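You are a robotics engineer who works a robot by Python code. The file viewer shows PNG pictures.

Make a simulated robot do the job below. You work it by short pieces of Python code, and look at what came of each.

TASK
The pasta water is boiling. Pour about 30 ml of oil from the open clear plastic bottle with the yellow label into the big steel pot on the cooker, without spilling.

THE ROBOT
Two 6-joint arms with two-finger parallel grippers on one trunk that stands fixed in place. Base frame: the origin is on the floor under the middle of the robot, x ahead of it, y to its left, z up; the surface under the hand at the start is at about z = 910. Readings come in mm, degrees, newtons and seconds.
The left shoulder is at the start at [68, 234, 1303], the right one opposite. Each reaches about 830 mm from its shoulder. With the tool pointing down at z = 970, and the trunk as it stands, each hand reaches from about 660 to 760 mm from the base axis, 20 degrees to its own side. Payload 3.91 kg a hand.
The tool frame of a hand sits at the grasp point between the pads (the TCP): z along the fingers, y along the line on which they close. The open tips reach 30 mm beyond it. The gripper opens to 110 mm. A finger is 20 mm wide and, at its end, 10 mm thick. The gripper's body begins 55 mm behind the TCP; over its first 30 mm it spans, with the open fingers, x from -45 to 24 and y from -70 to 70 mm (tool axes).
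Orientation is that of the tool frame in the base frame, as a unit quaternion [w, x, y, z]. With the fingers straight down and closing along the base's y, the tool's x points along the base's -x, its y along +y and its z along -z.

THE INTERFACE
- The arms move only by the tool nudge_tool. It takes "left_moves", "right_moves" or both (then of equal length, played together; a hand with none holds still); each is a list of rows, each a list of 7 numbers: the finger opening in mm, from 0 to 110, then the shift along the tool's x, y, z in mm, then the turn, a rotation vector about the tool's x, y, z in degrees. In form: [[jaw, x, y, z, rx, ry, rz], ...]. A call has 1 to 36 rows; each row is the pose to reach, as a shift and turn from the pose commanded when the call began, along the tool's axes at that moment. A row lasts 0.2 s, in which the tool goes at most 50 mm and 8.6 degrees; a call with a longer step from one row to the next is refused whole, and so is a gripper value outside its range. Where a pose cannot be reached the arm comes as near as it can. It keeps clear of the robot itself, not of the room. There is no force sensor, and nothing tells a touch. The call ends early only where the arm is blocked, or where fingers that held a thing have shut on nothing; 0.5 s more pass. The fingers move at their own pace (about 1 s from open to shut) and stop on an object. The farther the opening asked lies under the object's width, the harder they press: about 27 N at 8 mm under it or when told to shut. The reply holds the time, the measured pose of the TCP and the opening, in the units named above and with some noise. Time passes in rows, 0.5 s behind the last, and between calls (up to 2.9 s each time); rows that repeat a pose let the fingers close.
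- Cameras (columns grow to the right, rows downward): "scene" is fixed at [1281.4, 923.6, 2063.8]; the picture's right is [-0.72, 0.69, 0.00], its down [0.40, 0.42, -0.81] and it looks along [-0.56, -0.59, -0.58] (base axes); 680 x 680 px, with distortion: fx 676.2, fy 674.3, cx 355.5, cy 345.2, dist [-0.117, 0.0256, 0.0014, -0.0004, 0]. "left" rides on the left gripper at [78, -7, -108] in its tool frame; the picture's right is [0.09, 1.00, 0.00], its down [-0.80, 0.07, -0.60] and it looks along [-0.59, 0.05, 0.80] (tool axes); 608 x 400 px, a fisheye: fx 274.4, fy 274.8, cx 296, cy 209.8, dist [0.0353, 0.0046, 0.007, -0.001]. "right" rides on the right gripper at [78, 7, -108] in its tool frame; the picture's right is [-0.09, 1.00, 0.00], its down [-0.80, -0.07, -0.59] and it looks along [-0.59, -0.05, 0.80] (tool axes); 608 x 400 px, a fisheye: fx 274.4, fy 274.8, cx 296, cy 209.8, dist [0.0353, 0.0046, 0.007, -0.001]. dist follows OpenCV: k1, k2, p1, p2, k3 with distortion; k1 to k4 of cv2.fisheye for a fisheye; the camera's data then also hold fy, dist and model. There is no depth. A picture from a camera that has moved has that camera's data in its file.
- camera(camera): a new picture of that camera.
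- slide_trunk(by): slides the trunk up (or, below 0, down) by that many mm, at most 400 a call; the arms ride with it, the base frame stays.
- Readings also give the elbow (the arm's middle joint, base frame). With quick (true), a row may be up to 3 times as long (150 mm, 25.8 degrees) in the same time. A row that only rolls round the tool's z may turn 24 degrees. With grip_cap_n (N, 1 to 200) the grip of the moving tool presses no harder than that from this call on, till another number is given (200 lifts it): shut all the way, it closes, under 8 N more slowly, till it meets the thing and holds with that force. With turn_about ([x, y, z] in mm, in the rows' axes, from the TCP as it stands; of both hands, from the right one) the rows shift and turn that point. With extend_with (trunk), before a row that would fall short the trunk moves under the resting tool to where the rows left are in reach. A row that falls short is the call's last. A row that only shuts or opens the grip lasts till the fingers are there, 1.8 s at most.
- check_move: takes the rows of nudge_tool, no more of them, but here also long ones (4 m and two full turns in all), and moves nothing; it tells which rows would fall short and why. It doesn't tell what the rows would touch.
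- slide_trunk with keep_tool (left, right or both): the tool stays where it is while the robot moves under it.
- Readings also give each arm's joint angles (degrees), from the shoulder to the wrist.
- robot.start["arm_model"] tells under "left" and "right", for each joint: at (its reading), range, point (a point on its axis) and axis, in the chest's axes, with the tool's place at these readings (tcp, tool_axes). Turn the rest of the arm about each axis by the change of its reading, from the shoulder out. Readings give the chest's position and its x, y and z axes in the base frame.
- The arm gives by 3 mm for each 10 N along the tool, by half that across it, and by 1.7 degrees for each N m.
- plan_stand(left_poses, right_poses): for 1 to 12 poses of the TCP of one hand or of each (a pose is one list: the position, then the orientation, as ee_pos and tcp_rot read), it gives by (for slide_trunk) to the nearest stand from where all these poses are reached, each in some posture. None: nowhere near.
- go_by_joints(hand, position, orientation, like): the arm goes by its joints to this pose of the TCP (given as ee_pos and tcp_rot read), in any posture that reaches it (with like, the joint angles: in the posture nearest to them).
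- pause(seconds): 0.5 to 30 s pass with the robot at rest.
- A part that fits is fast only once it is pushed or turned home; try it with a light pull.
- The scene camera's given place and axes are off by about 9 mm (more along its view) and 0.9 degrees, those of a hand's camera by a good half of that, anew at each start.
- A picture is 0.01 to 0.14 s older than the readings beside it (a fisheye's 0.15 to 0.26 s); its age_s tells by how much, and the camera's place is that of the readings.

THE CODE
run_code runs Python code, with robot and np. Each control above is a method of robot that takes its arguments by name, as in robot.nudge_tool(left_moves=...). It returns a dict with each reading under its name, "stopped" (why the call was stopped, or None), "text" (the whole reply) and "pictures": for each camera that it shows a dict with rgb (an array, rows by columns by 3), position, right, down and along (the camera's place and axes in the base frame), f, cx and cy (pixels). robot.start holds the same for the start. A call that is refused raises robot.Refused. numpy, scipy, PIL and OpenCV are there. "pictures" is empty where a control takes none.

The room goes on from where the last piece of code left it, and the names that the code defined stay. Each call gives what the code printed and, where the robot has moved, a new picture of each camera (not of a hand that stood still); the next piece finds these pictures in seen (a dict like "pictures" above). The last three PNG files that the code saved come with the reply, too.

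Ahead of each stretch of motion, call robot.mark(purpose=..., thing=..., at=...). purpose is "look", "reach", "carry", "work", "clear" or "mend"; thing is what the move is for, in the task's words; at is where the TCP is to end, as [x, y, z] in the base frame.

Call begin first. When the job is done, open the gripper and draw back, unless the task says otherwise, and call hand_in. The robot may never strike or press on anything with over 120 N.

Request:
begin()

```text
The code runs in /workdir/runs/start0.
time: 0.0
left_ee_pos: [470.6, 640.3, 1319.8]
left_tcp_rot: [0.0, 0.0, 1.0, 0.0]
left_opening: 109.7
left_joint angles: [-44.6, 142.6, 0.0, 45.4, -22.8, 87.2, 144.4]
left_elbow: [233.1, 464.1, 1504.5]
right_ee_pos: [359.2, -478.5, 1322.4]
right_tcp_rot: [-0.002, 0.0, 1.0, -0.001]
right_opening: 109.9
right_joint angles: [26.5, 106.8, 0.0, 105.8, 114.5, -109.7, 22.9]
right_elbow: [98.7, -567.3, 1405.4]
trunk travel left (down, up): [-793.0, 147.0]
chest position: [3.4, 0.6, 1296.8]
chest axes: [[1.0, 0.0002, -0.003], [-0.0002, 1.0, 0.0], [0.003, 0.0, 1.0]]
at 0 s; pictures: scene, right, left
```

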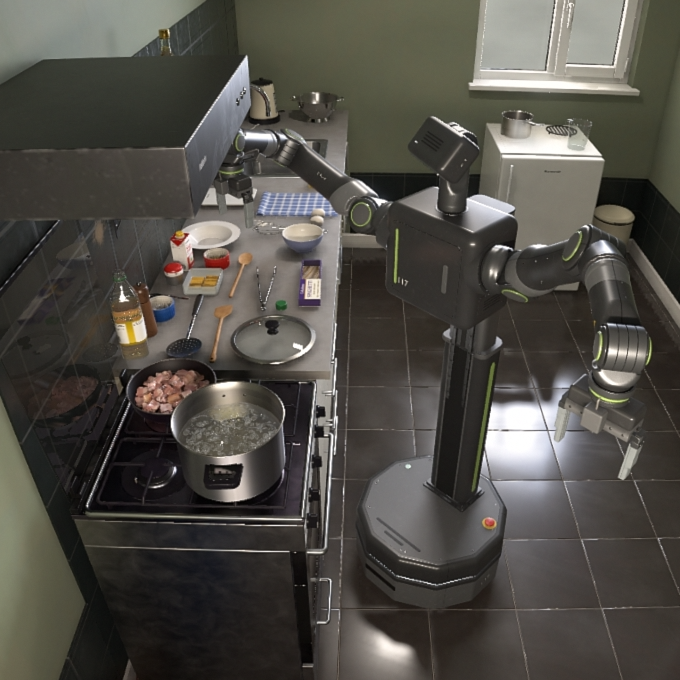

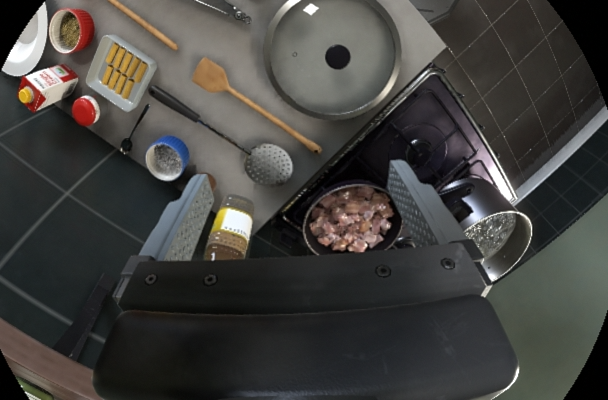

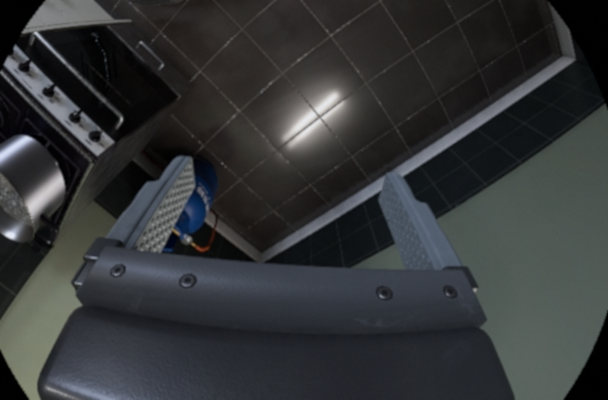

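```python
import cv2, os
from PIL import Image
from scipy.spatial.transform import Rotation as R
S=robot.start
print(S.keys())
for k,v in S['pictures'].items():
    print(k,{a:b for a,b in v.items() if a!='rgb'})
print(S['arm_model'])
print(S['text'])
P0=S['pictures']
def crop(p,x0,y0,x1,y1,s,name):
    im=Image.fromarray(p['rgb'].astype(np.uint8)).crop((x0,y0,x1,y1)).resize((int((x1-x0)*s),int((y1-y0)*s)),Image.BICUBIC)
    im.save(name)
crop(P0['scene'],80,230,330,530,4,'a.png')
crop(P0['right'],130,100,560,300,3,'b.png')
crop(P0['scene'],90,250,190,380,8,'c.png')
```

```text
dict_keys(['stopped', 'text', 'time', 'left_ee_pos', 'left_tcp_rot', 'left_opening', 'left_joint angles', 'left_elbow', 'right_ee_pos', 'right_tcp_rot', 'right_opening', 'right_joint angles', 'right_elbow', 'trunk travel left (down, up)', 'chest position', 'chest axes', 'pictures', 'arm_model'])
scene {'position': array([1281.4,  923.6, 2063.8]), 'right': array([-0.7222,  0.6917,  0.    ]), 'down': array([ 0.402 ,  0.4197, -0.8138]), 'along': array([-0.5629, -0.5877, -0.5812]), 'f': 676.2, 'cx': 355.5, 'cy': 345.2, 'fy': 674.3, 'dist': array([-0.117 ,  0.0256,  0.0014, -0.0004,  0.    ]), 'model': 'radial', 'age_s': 0.115}
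right {'position': array([ 282.9, -472.4, 1431.6]), 'right': array([ 0.0871,  0.9962, -0.0024]), 'down': array([ 0.8024, -0.0688,  0.5927]), 'along': array([ 0.5903, -0.0535, -0.8054]), 'f': 274.4, 'cx': 296.0, 'cy': 209.8, 'fy': 274.8, 'dist': array([ 0.0353,  0.0046,  0.007 , -0.001 ]), 'model': 'fisheye', 'age_s': 0.179}
left {'position': array([ 391.5,  633.1, 1427.9]), 'right': array([-0.0876,  0.9961, -0.0021]), 'down': array([0.8017, 0.0717, 0.5935]), 'along': array([ 0.5913,  0.0503, -0.8049]), 'f': 274.4, 'cx': 296.0, 'cy': 209.8, 'fy': 274.8, 'dist': array([ 0.0353,  0.0046,  0.007 , -0.001 ]), 'model': 'fisheye', 'age_s': 0.228}
{'left': {'at': [-44.56, 142.62, 0.0, 45.38, -22.82, 87.21, 144.41], 'range': [[-66.0, 170.0], [-23.0, 147.0], [0.0, 0.0], [2.0, 144.0], [-164.0, 164.0], [-115.0, 115.0], [-172.0, 172.0]], 'point': [[76.1, 165.0, 0.4], [63.9, 233.7, 5.2], [109.4, 302.1, 70.7], [229.7, 465.1, 209.8], [301.3, 525.9, 224.1], [461.5, 640.4, 215.3], [461.8, 640.4, 160.3]], 'axis': [[0.0007, -0.9689, -0.2474], [0.7146, 0.1736, -0.6777], [0.0, 0.0, 0.0], [-0.5495, 0.7388, -0.3902], [-0.8127, -0.581, 0.0445], [-0.5817, 0.8134, -0.003], [-0.0051, 0.0, 1.0]], 'slides': [False, False, False, False, False, False, False], 'tcp': [462.5, 640.4, 25.3], 'tool_axes': [[-1.0, 0.0003, -0.0051], [0.0003, 1.0, 0.0], [0.0051, 0.0, -1.0]]}, 'right': {'at': [26.5, 106.8, 0.0, 105.82, 114.48, -109.72, 22.89], 'range': [[-66.0, 170.0], [-23.0, 147.0], [0.0, 0.0], [2.0, 144.0], [-164.0, 164.0], [-115.0, 115.0], [-172.0, 172.0]], 'point': [[76.1, -165.0, 0.4], [83.8, -234.6, 2.2], [81.7, -335.2, 32.1], [94.6, -567.8, 110.5], [179.4, -551.6, 150.0], [350.0, -479.1, 217.2], [350.3, -479.2, 162.2]], 'axis': [[-0.0007, -0.9689, 0.2474], [-0.8936, -0.1104, -0.4351], [0.0, 0.0, 0.0], [-0.4484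, 0.263, 0.8543], [0.8652, 0.3675, 0.3411], [0.3899, -0.9208, 0.003], [0.0048, -0.0013, -1.0]], 'slides': [False, False, False, False, False, False, False], 'tcp': [350.9, -479.4, 27.2], 'tool_axes': [[-1.0, -0.0011, -0.0048], [-0.0011, 1.0, -0.0013], [0.0048, -0.0013, -1.0]]}}
time: 0.0
left_ee_pos: [470.6, 640.3, 1319.8]
left_tcp_rot: [0.0, 0.0, 1.0, 0.0]
left_opening: 109.7
left_joint angles: [-44.6, 142.6, 0.0, 45.4, -22.8, 87.2, 144.4]
left_elbow: [233.1, 464.1, 1504.5]
right_ee_pos: [359.2, -478.5, 1322.4]
right_tcp_rot: [-0.002, 0.0, 1.0, -0.001]
right_opening: 109.9
right_joint angles: [26.5, 106.8, 0.0, 105.8, 114.5, -109.7, 22.9]
right_elbow: [98.7, -567.3, 1405.4]
trunk travel left (down, up): [-793.0, 147.0]
chest position: [3.4, 0.6, 1296.8]
chest axes: [[1.0, 0.0002, -0.003], [-0.0002, 1.0, 0.0], [0.003, 0.0, 1.0]]
at 0 s; pictures: a.png, b.png, c.png
```

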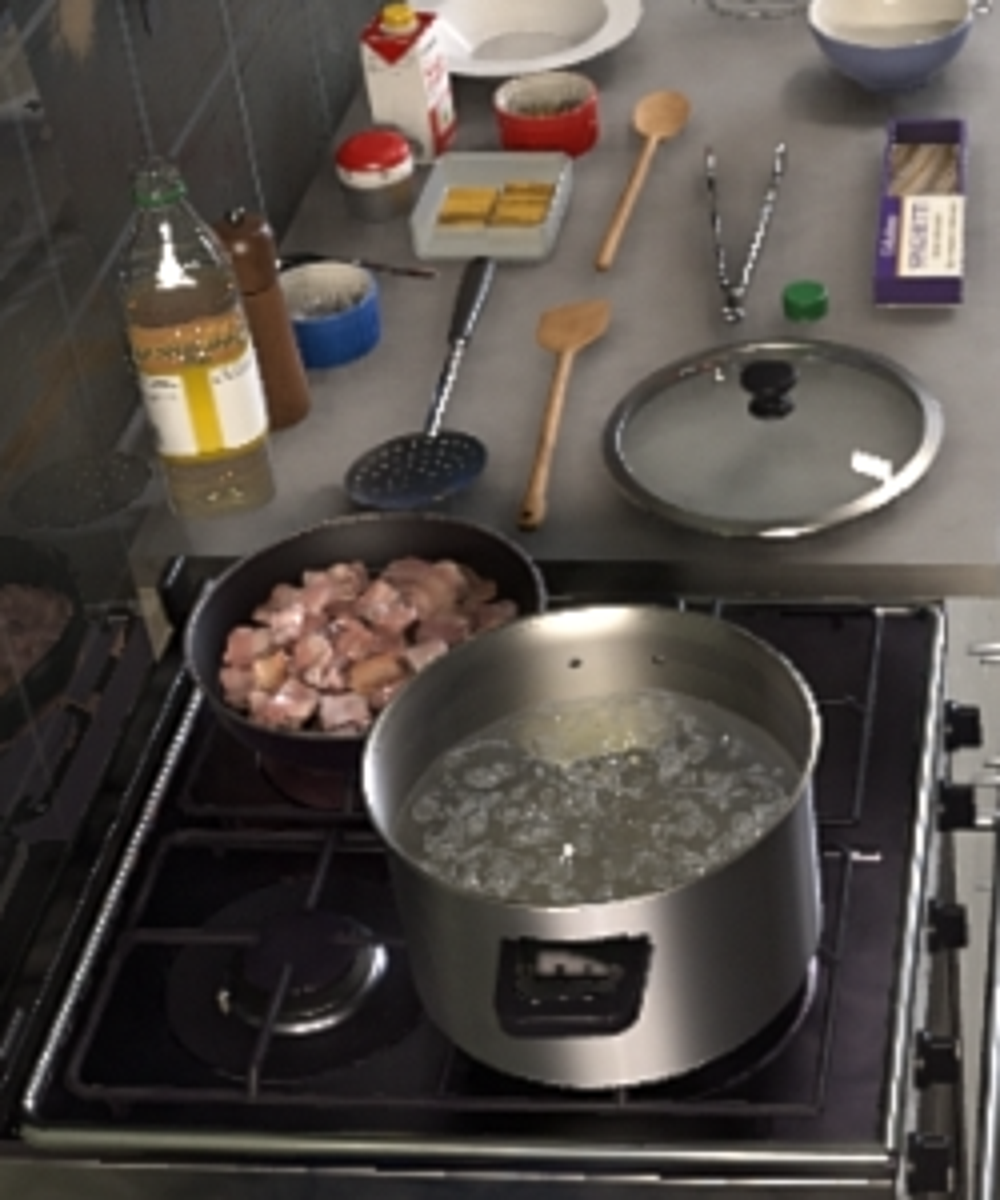

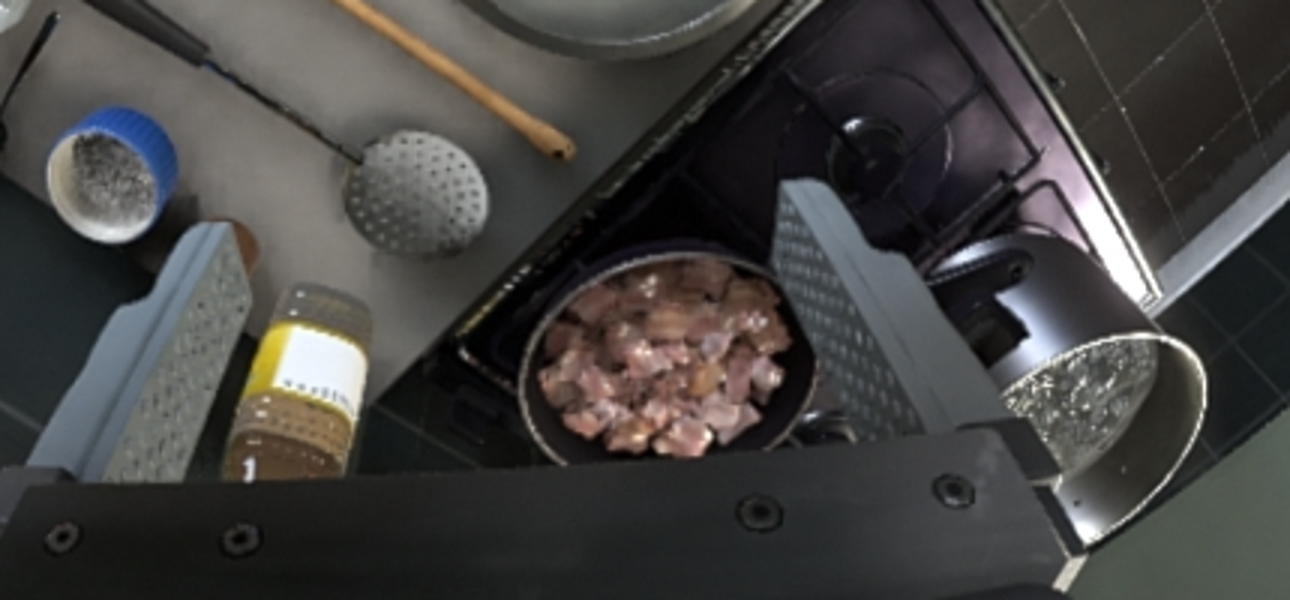

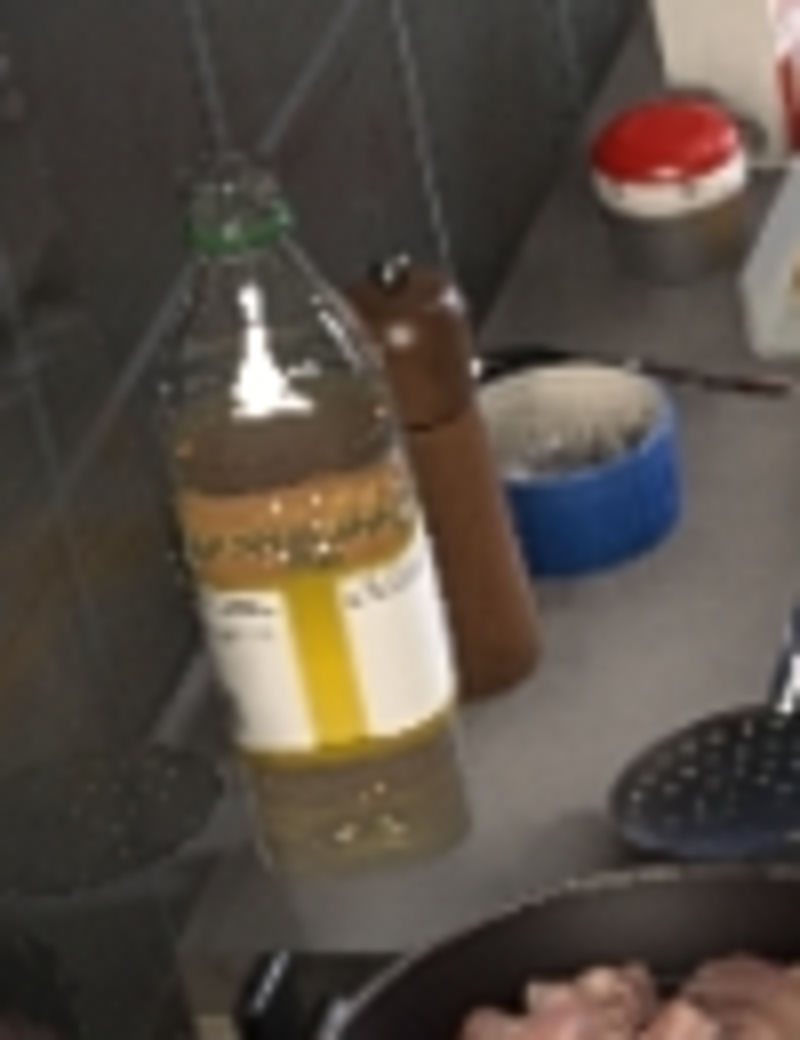

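```python
def Kof(p): return np.array([[p['f'],0,p['cx']],[0,p['fy'],p['cy']],[0,0,1.]])
def Rof(p):
    M=np.stack([p['right'],p['down'],p['along']],1).astype(float)
    U,_,Vt=np.linalg.svd(M); return U@Vt
def ray(p,uv):
    uv=np.array(uv,float).reshape(-1,1,2)
    if p['model']=='fisheye': n=cv2.fisheye.undistortPoints(uv,Kof(p),np.array(p['dist'],float))
    else: n=cv2.undistortPointsIter(uv,Kof(p),np.array(p['dist'],float),None,None,(3,100,1e-9))
    n=n.reshape(-1,2); d=np.c_[n,np.ones(len(n))]@Rof(p).T
    d/=np.linalg.norm(d,axis=1,keepdims=True)
    return d if len(d)>1 else d[0]
def proj(p,X):
    X=np.array(X,float).reshape(-1,3); c=(X-p['position'])@Rof(p)
    if p['model']=='fisheye':
        r=np.hypot(c[:,0],c[:,1]); th=np.arctan2(r,c[:,2]); k=p['dist']
        td=th*(1+k[0]*th**2+k[1]*th**4+k[2]*th**6+k[3]*th**8)
        uv=np.c_[p['f']*td*c[:,0]/np.maximum(r,1e-9)+p['cx'],p['fy']*td*c[:,1]/np.maximum(r,1e-9)+p['cy']]
    else:
        uv=cv2.projectPoints(c.reshape(-1,1,3),np.zeros(3),np.zeros(3),Kof(p),np.array(p['dist'],float))[0].reshape(-1,2)
    return uv if len(uv)>1 else uv[0]
def onz(p,uv,z):
    d=ray(p,uv); o=np.array(p['position'],float)
    if d.ndim==1: return o+d*(z-o[2])/d[2]
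    return o+d*((z-o[2])/d[:,2])[:,None]
def tri(obs):
    A=np.zeros((3,3));b=np.zeros(3)
    for p,uv in obs:
        d=ray(p,uv);M=np.eye(3)-np.outer(d,d);A+=M;b+=M@p['position']
    X=np.linalg.solve(A,b)
    return X,[float(np.linalg.norm(np.cross(ray(p,uv),X-p['position']))) for p,uv in obs]
def avg(cam,n=8):
    ps=[robot.camera(camera=cam)['pictures'][cam] for i in range(n)]
    q=dict(ps[-1]); q['rgb']=np.mean([p['rgb'].astype(float) for p in ps],0)
    for k in ['position','right','down','along']: q[k]=np.mean([p[k] for p in ps],0)
    return q
np.set_printoptions(precision=1,suppress=True,linewidth=160)
s0=avg('scene');r0=avg('right');l0=avg('left',3)
print(robot.camera(camera='scene')['text'])
pairs={'spatula end':((213,360.5),(319,150.5)),'lid knob':((272.3,324),(338,57)),'spoon end':((230.8,296.5),(177,48)),'carton cap':((179.5,233.5),(24,96)),'red lid':((173.5,267.5),(84,111)),'tongs':((263.3,308),(247,19)),'blue cup top':((162,302),(163,162)),'skimmer':((184,347),(269,164))}
for k,(a,b) in pairs.items(): print(k,tri([(s0,a),(r0,b)]), onz(s0,a,910), onz(r0,b,910))
crop(s0,90,250,190,380,8,'a.png')
crop(s0,0,0,340,340,3,'b.png')
crop(r0,170,150,290,270,8,'c.png')
```

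```text
taken
spatula end (array([ 516.3, -450.2,  922.9]), [4.884457337361881, 4.884457337361763]) [ 510.2 -470.6  910. ] [ 518.  -446.5  910. ]
lid knob (array([ 328.4, -413.6,  979.4]), [3.981080791480027, 3.981080791480019]) [ 270.9 -501.6  910. ] [ 331.6 -401.9  910. ]
spoon end (array([ 280.9, -692.4,  928.3]), [7.303198496682798, 7.303198496682707]) [ 268.6 -725.8  910. ] [ 275.3 -694.7  910. ]
carton cap (array([ 269.4, -995.6, 1037.9]), [9.705730006937078, 9.705730006936733]) [  139.3 -1256.3   910. ] [  260.7 -1146.1   910. ]
red lid (array([ 347.5, -922.6,  964.4]), [10.755562156751191, 10.75556215675088]) [  300.7 -1032.9   910. ] [ 348.4 -960.5  910. ]
tongs (array([ 254.4, -555.4,  936.9]), [5.98816121120426, 5.988161211204538]) [ 234.6 -594.6  910. ] [ 247.7 -556.2  910. ]
blue cup top (array([ 488.2, -767.2,  962. ]), [5.255468098846776, 5.255468098846837]) [ 451.1 -855.6  910. ] [ 506.5 -794.1  910. ]
skimmer (array([ 540.7, -557.7,  924. ]), [8.739681815071433, 8.739681815071208]) [ 535.  -586.3  910. ] [ 540.2 -553.7  910. ]
at 0 s; pictures: a.png, b.png, c.png
```

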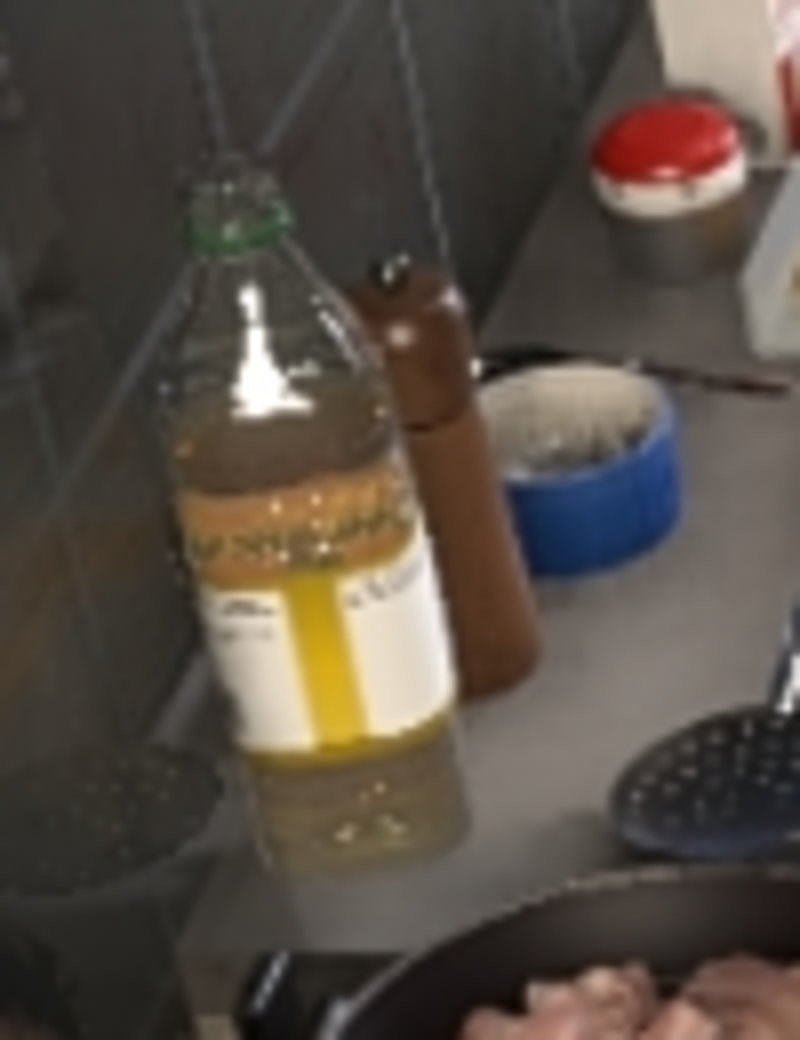

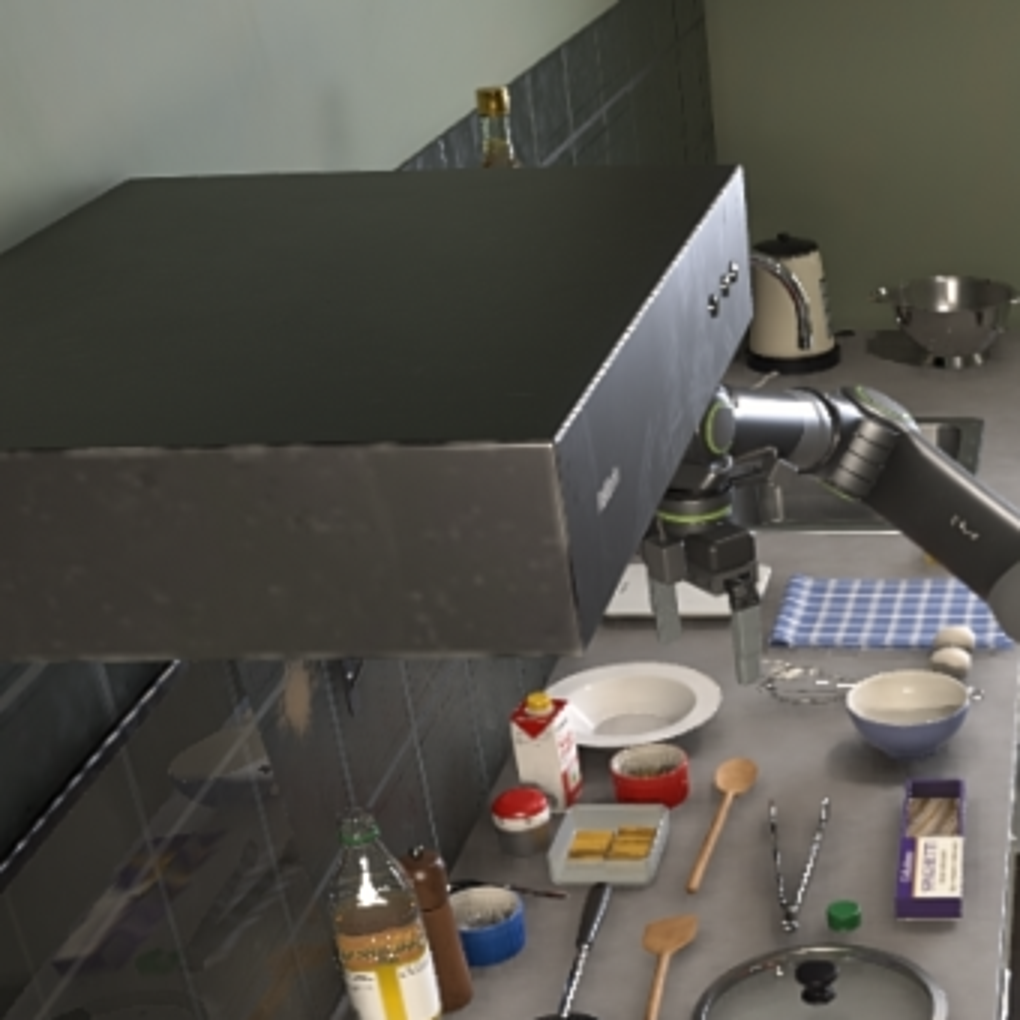

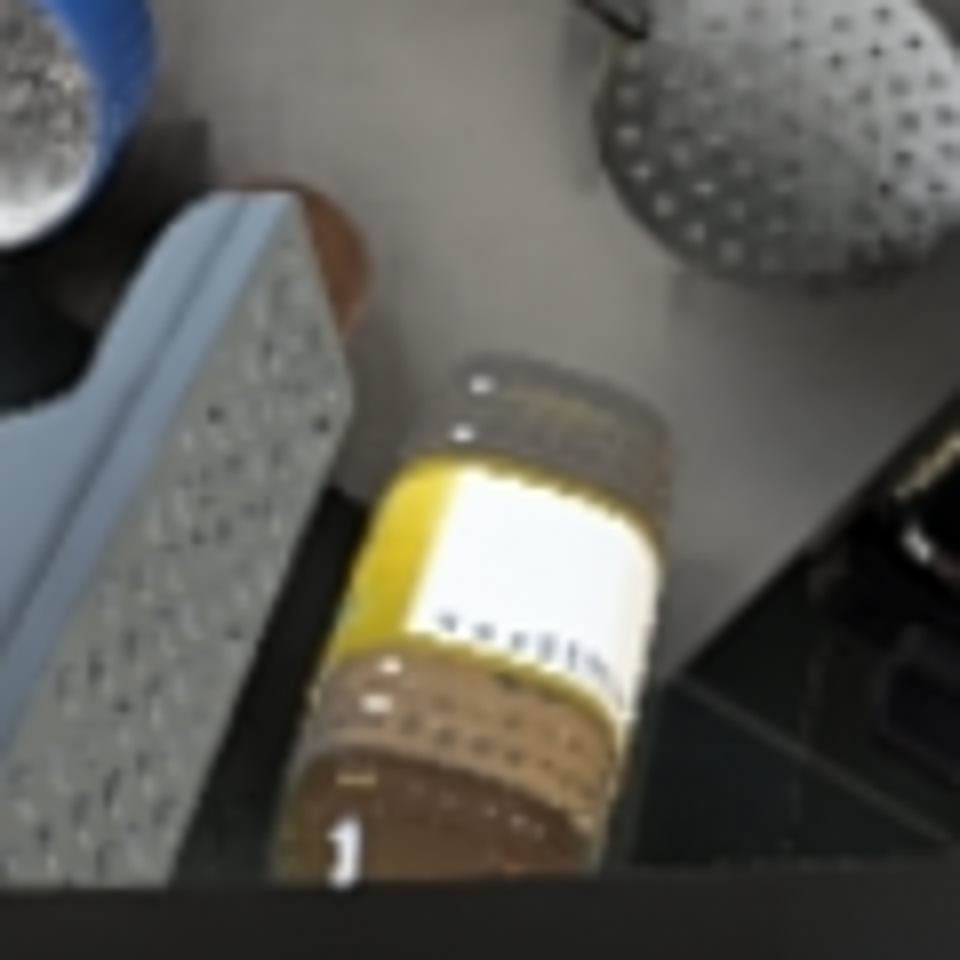

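```python
from PIL import ImageDraw
def zoom(p,x0,y0,x1,y1,s,name,pts=None,lines=None,gamma=1.0,step=10,gain=1.0):
    a=np.clip(255*(gain*p['rgb'].astype(float)/255)**gamma,0,255).astype(np.uint8)
    im=Image.fromarray(a).crop((x0,y0,x1,y1)).resize((int((x1-x0)*s),int((y1-y0)*s)),Image.BICUBIC)
    d=ImageDraw.Draw(im)
    T=lambda u,v:((u-x0+.5)*s,(v-y0+.5)*s)
    for u in range((x0//step+1)*step,x1,step):
        X,_=T(u,0); d.line([(X,0),(X,8)],fill=(255,255,0)); d.text((X+2,8),str(u),fill=(255,255,0))
    for v in range((y0//step+1)*step,y1,step):
        _,Y=T(0,v); d.line([(0,Y),(8,Y)],fill=(255,255,0)); d.text((10,Y-5),str(v),fill=(255,255,0))
    if pts is not None:
        for u,v in np.array(pts).reshape(-1,2):
            X,Y=T(u,v); d.ellipse([X-1.5,Y-1.5,X+1.5,Y+1.5],fill=(255,0,255))
    if lines is not None:
        for L in lines: d.line([T(*q) for q in L],fill=(0,255,255),width=1)
    if name: im.save(name)
    return im
zoom(r0,0,0,608,300,2.6,'a.png',gamma=0.65,step=20)
zoom(s0,60,220,350,540,4,'b.png',gamma=0.7,step=20)
zoom(l0,0,0,300,300,4,'c.png',gamma=0.6,step=20)
```

```text
at 0 s; pictures: a.png, b.png, c.png
```

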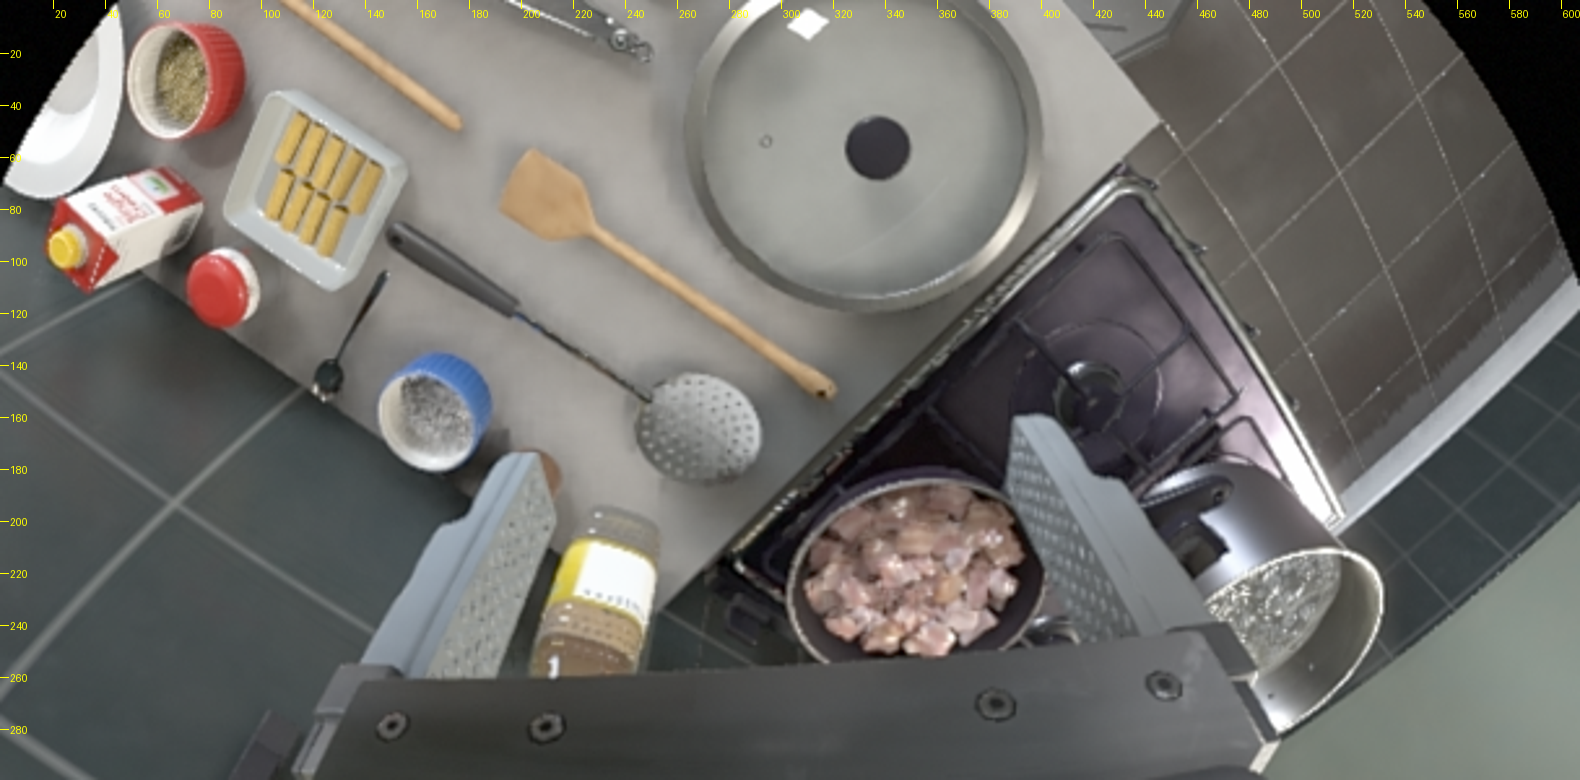

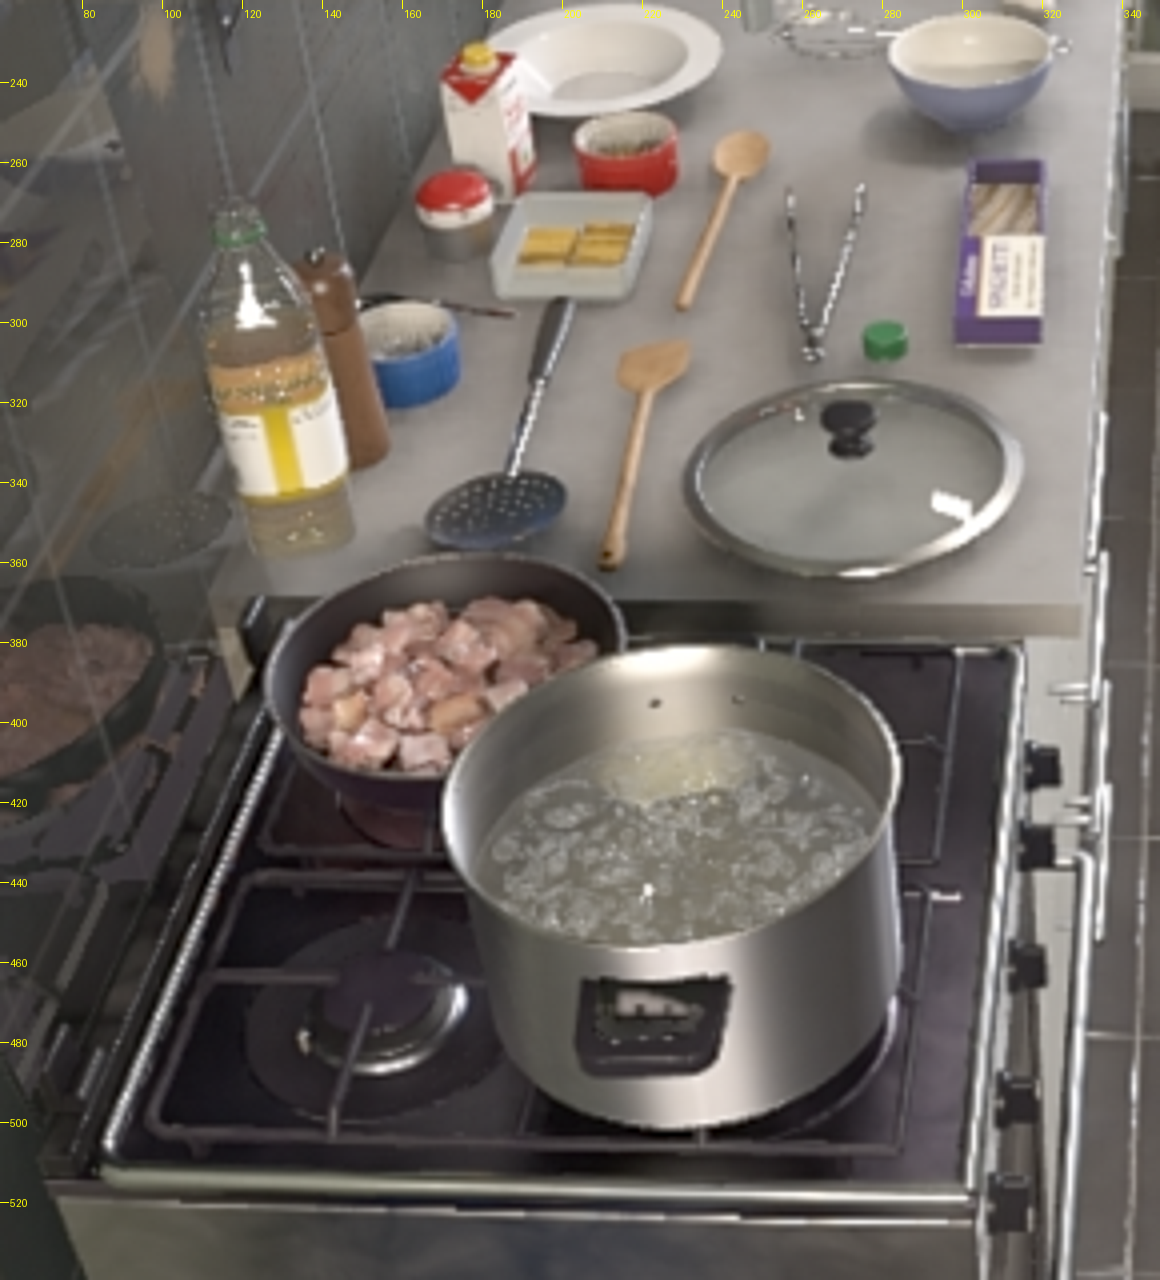

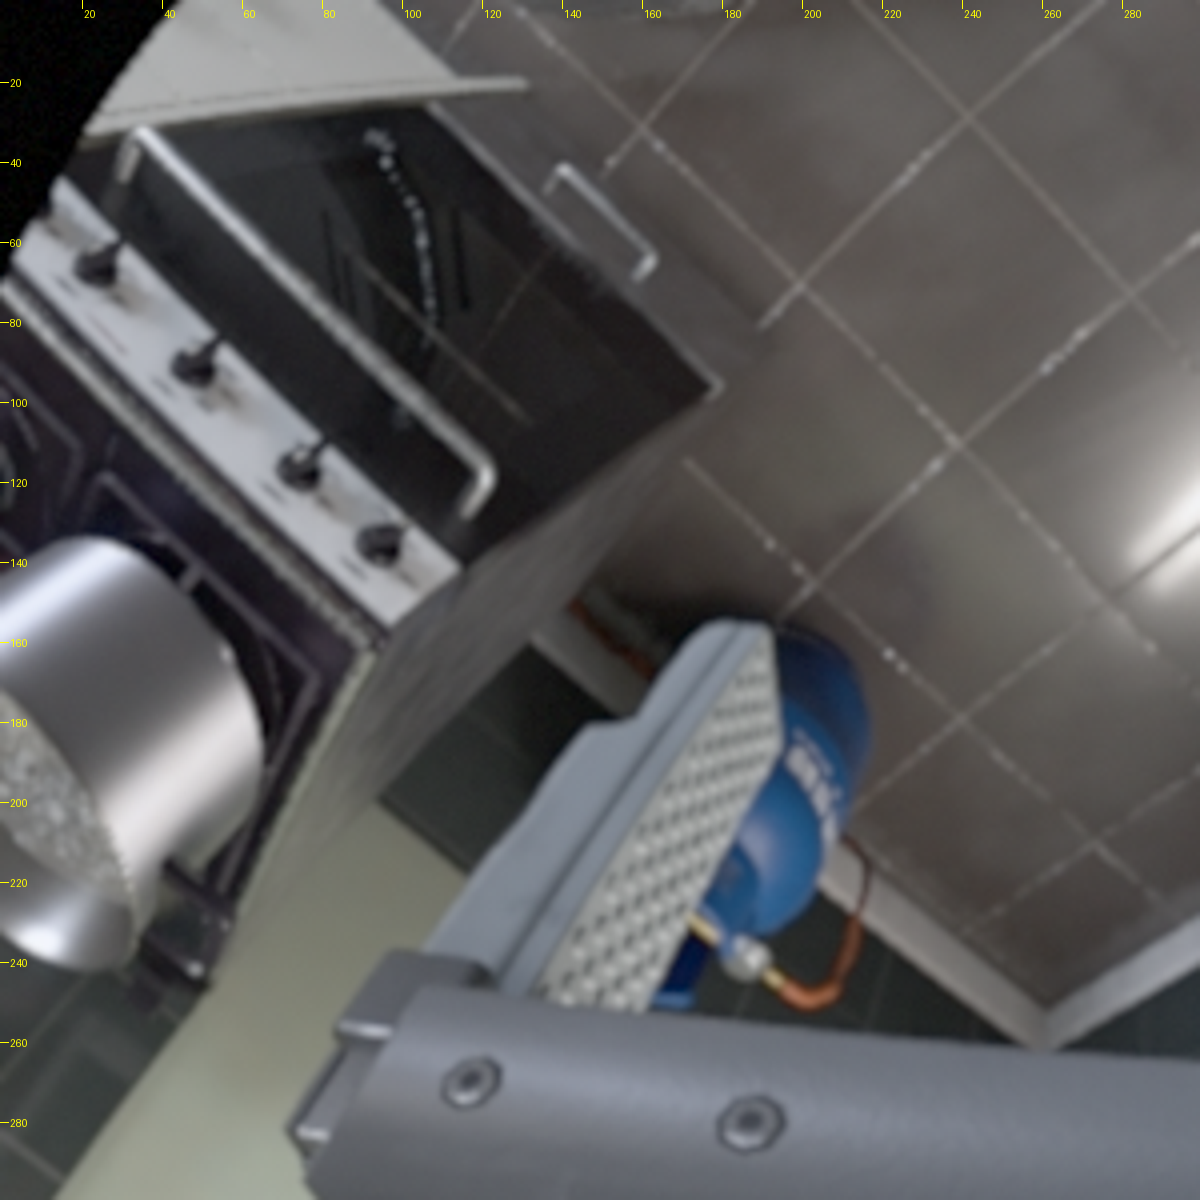

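```python
def Rq(q): return R.from_quat([q[1],q[2],q[3],q[0]]).as_matrix()
def qR(M):
    q=R.from_matrix(M).as_quat(); return [float(q[3]),float(q[0]),float(q[1]),float(q[2])]
def tips(pos,M,op):
    return np.array([np.array(pos)+M@np.array([x,s*(op/2+t),30]) for s in(-1,1) for x in(-10,10) for t in (0,10)])
tl=tips(S['left_ee_pos'],Rq(S['left_tcp_rot']),110);tr=tips(S['right_ee_pos'],Rq(S['right_tcp_rot']),110)
a=zoom(s0,540,360,660,490,6,None,pts=proj(s0,tl),gamma=.7)
b=zoom(s0,190,120,300,250,6,None,pts=proj(s0,tr),gamma=.7)
def side(ims,name):
    W=sum(i.width for i in ims);H=max(i.height for i in ims);o=Image.new('RGB',(W,H));x=0
    for i in ims:o.paste(i,(x,0));x+=i.width
    o.save(name)
side([a,b],'a.png')
side([zoom(r0,160,140,440,230,3,None,pts=proj(r0,tr),gamma=.7,step=20),zoom(l0,160,140,440,230,3,None,pts=proj(l0,tl),gamma=.7,step=20)],'b.png')
def top(p,z,x0,x1,y0,y1,s=1,gamma=.7):
    xs=np.arange(x1,x0,-1/s);ys=np.arange(y1,y0,-1/s)
    X,Y=np.meshgrid(xs,ys,indexing='ij')
    uv=proj(p,np.c_[X.ravel(),Y.ravel(),np.full(X.size,z)]).reshape(*X.shape,2).astype(np.float32)
    a=cv2.remap((255*(p['rgb']/255.)**gamma).astype(np.uint8),uv[...,0],uv[...,1],cv2.INTER_CUBIC)
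    im=Image.fromarray(a);d=ImageDraw.Draw(im)
    for x in range(int(x0//100+1)*100,x1,100):
        for y in range(int(y0//100+1)*100,y1,100):
            u,v=(y1-y)*s,(x1-x)*s;d.line([(u-3,v),(u+3,v)],fill=(255,255,0));d.line([(u,v-3),(u,v+3)],fill=(255,255,0));d.text((u+2,v+2),f'{x},{y}',fill=(255,255,0))
    return im
side([top(s0,910,0,1100,-900,300,.7),top(r0,910,0,1100,-900,300,.7)],'c.png')
```

```text
at 0 s; pictures: a.png, b.png, c.png
```

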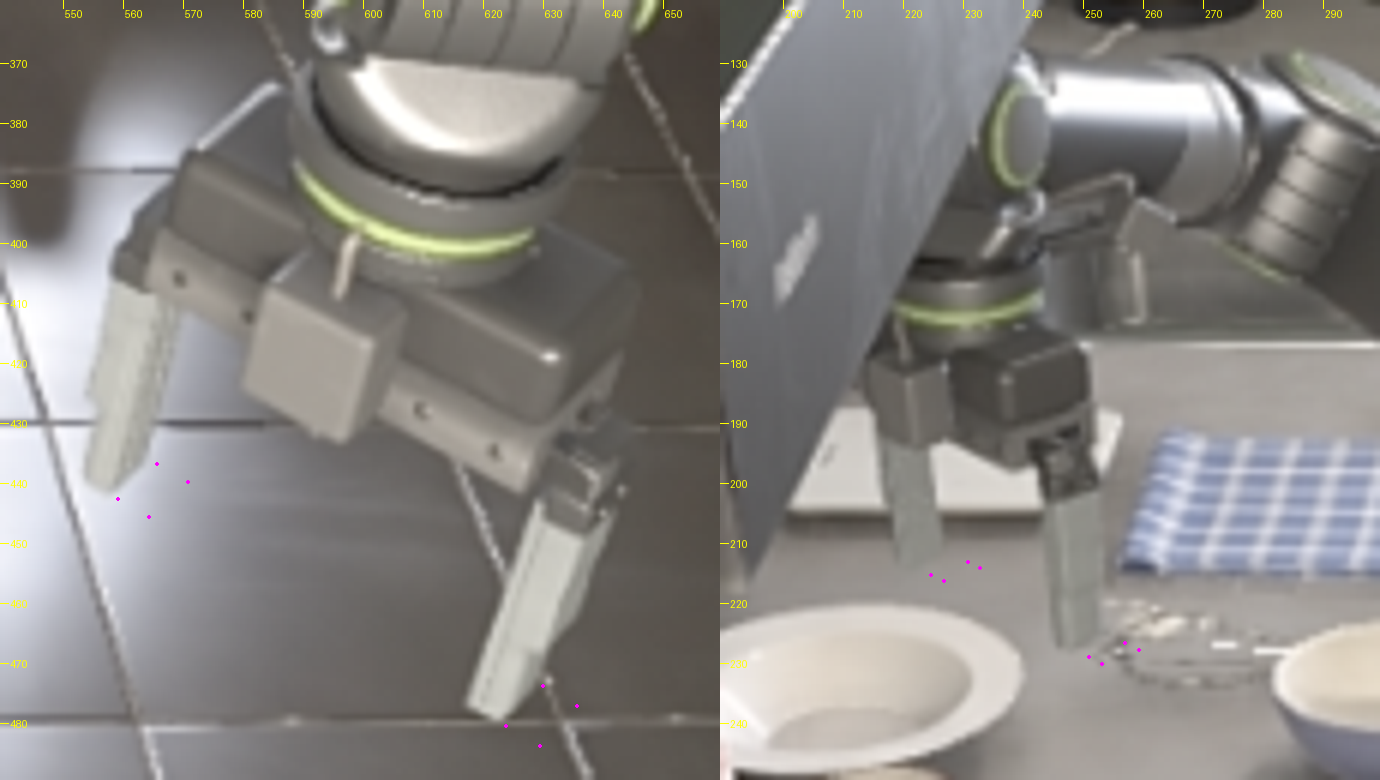

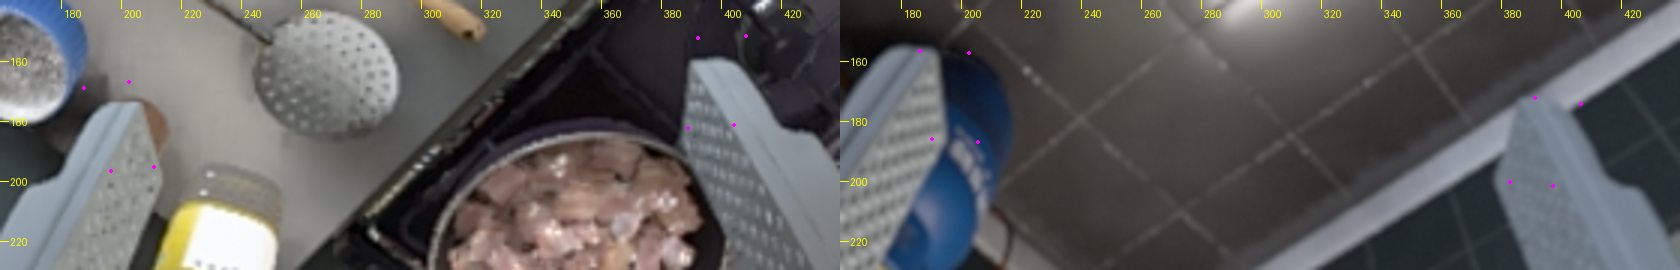

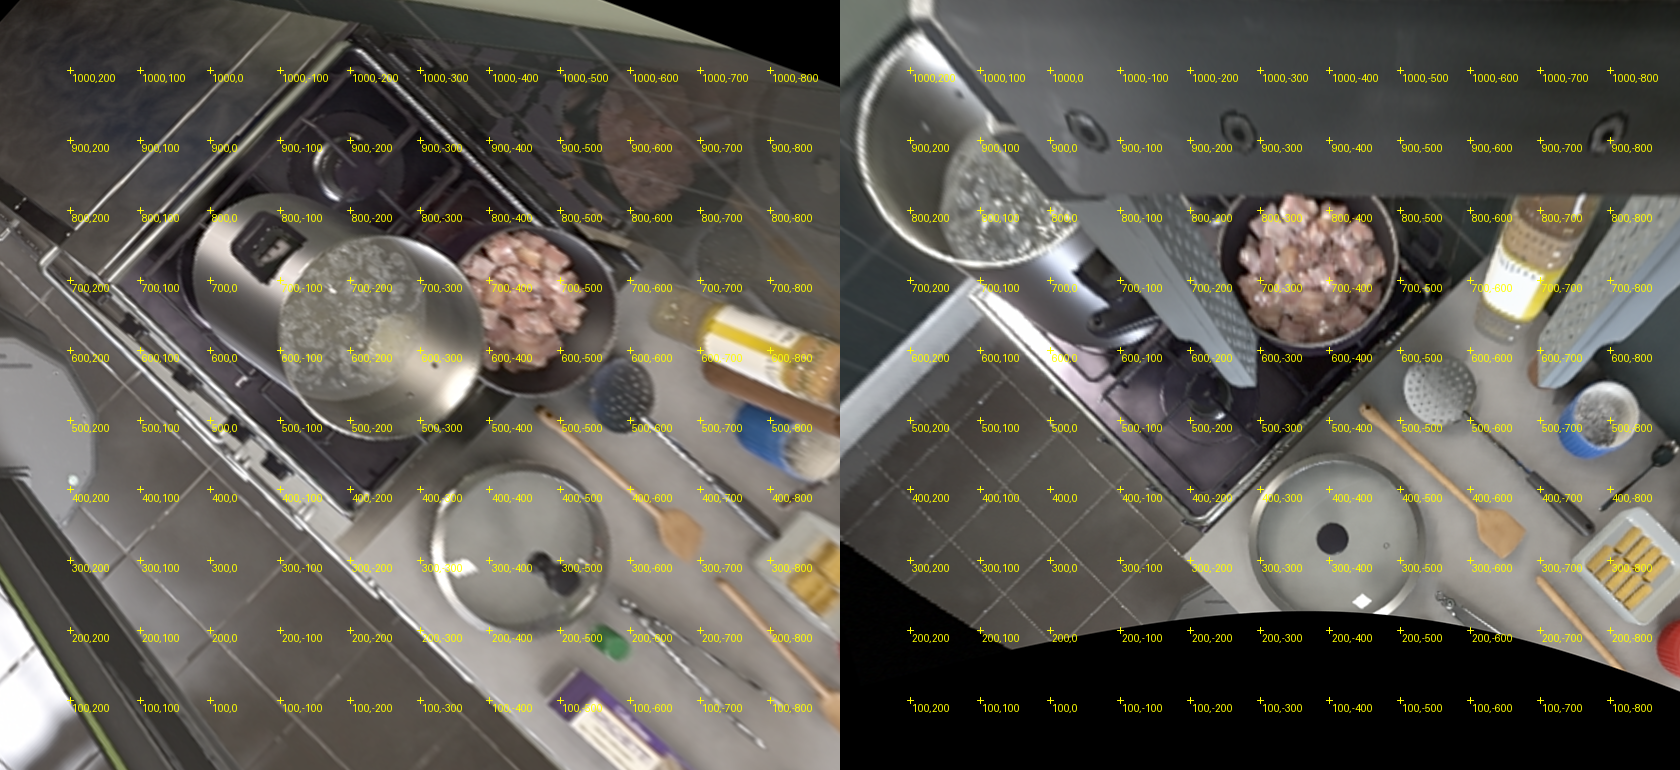

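```python
from scipy.optimize import least_squares
def corr(p,d):
    q=dict(p);M=Rof(p);q['position']=np.array(p['position'])+M@d[:3]
    M2=M@R.from_rotvec(np.radians(d[3:6])).as_matrix()
    q['right'],q['down'],q['along']=M2.T
    return q
PA=[((329.3,370.3),(445.5,46.3),910),((211.5,358.5),(316,150.5),None),((271.7,323.2),(337.2,56.6),None),((230,296.3),(176.8,48.2),915),((178.8,232.2),(23.5,95.8),None),((173,265.8),(83.5,111),None),((262.7,308),(247,20),None),((160.8,301.6),(162.3,161.4),None),((215.5,253),(64.2,30.2),None),((187.5,297.7),(147.7,104),None),((231,305),(204.5,57.5),None),((214.5,308.5),(192.3,80),None),((111,368.5),(254.3,234.3),910)]
known=[(tl[:4].mean(0),(558.5,437.5)),(tl[4:].mean(0),(622.5,475.5)),(tr[:4].mean(0),(222.5,212)),(tr[4:].mean(0),(249,226))]
X0=np.array([tri([(s0,a),(r0,b)])[0] for a,b,_ in PA])
def res(x):
    s=corr(s0,x[:6]);r=corr(r0,x[6:12]);X=x[12:].reshape(-1,3);o=[]
    o+=list(x[:3]/[5,5,8])+list(x[3:6]/.55)+list(x[6:9]/3)+list(x[9:12]/.33)
    for Xi,(a,b,z) in zip(X,PA):
        o+=list((proj(s,Xi)-a)/.7)+list((proj(r,Xi)-b)/.7)
        if z:o.append((Xi[2]-z)/4)
    for Xi,a in known:o+=list((proj(s,Xi)-a)/1.0)
    o+=list((proj(r,tr[2])-(206,174))/2.5)+list((proj(r,tr[6])-(389.5,160))/2.5)+list((proj(r,tr[0])-(213.5,201))/2.5)
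    return np.array(o)
f=least_squares(res,np.r_[np.zeros(12),X0.ravel()],loss='soft_l1')
np.set_printoptions(precision=2)
print(f.x[:12],f.cost);print(f.x[12:].reshape(-1,3));print(f.fun)
dS,dR=f.x[:6],f.x[6:12]
sc=corr(s0,dS);rc=corr(r0,dR)
# pot rim
rim_s=[(170,423),(178,405),(200,388),(235,380.7),(265,387),(281,402),(284,413),(276,433),(255,449),(222,456.3),(195,451.5),(176,438)]
rim_r=[(470,226),(490,214),(508,211.3),(524,216),(531,232),(525,252),(510,270),(497,280)]
def circ(c,r,n=360):
    t=np.linspace(0,2*np.pi,n);return np.c_[c[0]+r*np.cos(t),c[1]+r*np.sin(t),np.full(n,c[2])]
def rr(x):
    return np.r_[np.linalg.norm(onz(sc,rim_s,x[2])[:,:2]-x[:2],axis=1)-x[3],np.linalg.norm(onz(rc,rim_r,x[2])[:,:2]-x[:2],axis=1)-x[3]]
g=least_squares(rr,[700,-80,1080,125]);print('pot',g.x,g.fun);POT=g.x
pan_s=[(125.5,391),(133,374),(155,362),(180,357.5),(205,363),(215.5,377),(131,404),(150,413),(168,414)]
pan_r=[(302.5,230),(307,210),(325,192),(355,183.3),(383,188),(316,254),(392,246)]
g=least_squares(lambda x:np.r_[np.linalg.norm(onz(sc,pan_s,x[2])[:,:2]-x[:2],axis=1)-x[3],np.linalg.norm(onz(rc,pan_r,x[2])[:,:2]-x[:2],axis=1)-x[3]],[700,-380,980,110]);print('pan',g.x,g.fun);PAN=g.x
print('counter edge',onz(sc,[(329.3,370.3),(338.5,240),(348,112)],910))
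print('wall',onz(rc,[(254.3,234.3),(130,156),(60,107)],910))
```

```text
[ 0.3  -0.43 -1.23 -0.26  0.5   0.07 -0.25 -2.92 -7.04  0.07  0.16 -0.42] 9.02911073907494
[[ 296.55 -188.15  908.14]
 [ 508.06 -451.5   917.12]
 [ 317.88 -410.76  968.48]
 [ 269.75 -695.68  914.47]
 [ 262.02 -983.98 1041.78]
 [ 338.07 -914.99  965.84]
 [ 243.03 -556.12  920.87]
 [ 481.14 -767.44  955.93]
 [ 167.79 -915.78  950.88]
 [ 367.73 -792.15  907.2 ]
 [ 298.57 -645.04  915.89]
 [ 338.19 -682.55  903.01]
 [ 734.55 -619.93  907.59]]
[ 0.06 -0.09 -0.15 -0.47  0.9   0.13 -0.08 -0.97 -2.35  0.22  0.47 -1.28 -0.7  -0.    0.36 -0.29 -0.47 -0.54 -0.11  0.22 -0.3  -0.44  0.03  0.13 -0.2  -0.55
 -0.21  0.18 -0.23 -0.13 -0.14 -0.15  0.09 -0.08  0.58  0.43 -0.28  0.31 -0.53  0.02  0.13 -0.24 -1.92 -0.77  0.52 -0.68  0.43  0.18 -0.14  0.2   0.9   0.35
 -0.3   0.42  0.63  0.09 -0.17  0.28  0.5   0.13 -0.16  0.25  0.85  0.2  -0.35  0.95 -0.6  -0.02  0.44  0.36 -0.33  0.06 -0.11 -0.02 -0.38  0.06 -0.37 -0.49
  0.17  0.14 -0.4 ]
pot [ 705.75  -68.27 1068.48  125.08] [-0.2  -2.47 -0.8  -0.85 -0.12 -0.36  0.39  0.37  1.58  0.14 -2.41 -2.7   3.64  5.19 -0.54 -4.03 -4.86 -0.82  2.75  6.11]
pan [ 680.38 -374.01  964.94  117.26] [-1.55  1.69 -2.34 -1.42 -0.04 -1.03 -1.6  -1.2   0.18  0.34  1.94  2.25 -0.43 -0.9   0.84  3.29]
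counter edge [[  297.16  -185.42   910.  ]
 [ -263.62  -748.73   910.  ]
 [-1420.53 -1908.68   910.  ]]
wall [[  730.24  -618.2    910.  ]
 [  476.26  -878.73   910.  ]
 [  318.16 -1037.35   910.  ]]
at 0 s; pictures: none, as the robot has not moved
```

```python
U=np.array([1,1,0])/2**.5;W=np.array([1,-1,0])/2**.5;Z=np.array([0,0,1.])
def uw(X): X=np.array(X);return np.stack([X@U,X@W,X@Z],-1)
def onpl(p,uv,n,c):
    d=ray(p,uv);o=p['position'];t=(c-o@n)/(d@n);return o+d*(t[:,None] if d.ndim>1 else t)
h=onpl(sc,(43,59.5),W,957);print('hood back top far',uw(h))
a=onz(sc,[(246.5,55),(184.5,148)],h[2]);print(uw(a))
print('bottom',uw(onpl(sc,[(250,104),(193,217)],W,uw(a)[:,1].mean())))
print('hanging',uw(onpl(sc,[(97,243),(116,237)],W,935)))
print('right cam wall things',uw(onpl(rc,[(105,272),(68,355),(0,322),(90,385)],W,950)))
# bottle
print('base scene',onz(sc,[(135.5,351.5)],910),'front bottom',onz(sc,[(135,358.5)],910),onz(rc,[(240,195)],910))
print('mill',onz(sc,[(149,331)],910),onz(rc,[(205,183)],910))
zoom(s0,100,260,165,370,11,'a.png',gamma=.7,step=5)
zoom(r0,195,185,265,265,13,'b.png',gamma=.7,step=5)
zoom(r0,0,200,200,400,5,'c.png',gamma=.6,step=20)
```

```text
hood back top far [  55.4   957.   1745.94]
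[[  59.12  504.66 1745.94]
 [ 649.73  502.68 1745.94]]
bottom [[  67.26  503.67 1642.07]
 [ 650.62  503.67 1640.33]]
hanging [[  33.02  935.   1280.03]
 [ -97.66  935.   1231.26]]
right cam wall things [[-178.03  950.   1201.57]
 [-168.65  950.   1344.9 ]
 [-268.38  950.   1353.38]
 [-126.73  950.   1368.62]]
base scene [ 644.61 -642.58  910.  ] front bottom [ 662.86 -612.93  910.  ] [ 608.43 -631.17  910.  ]
mill [ 561.28 -708.59  910.  ] [ 568.7  -707.55  910.  ]
at 0 s; pictures: a.png, b.png, c.png
```

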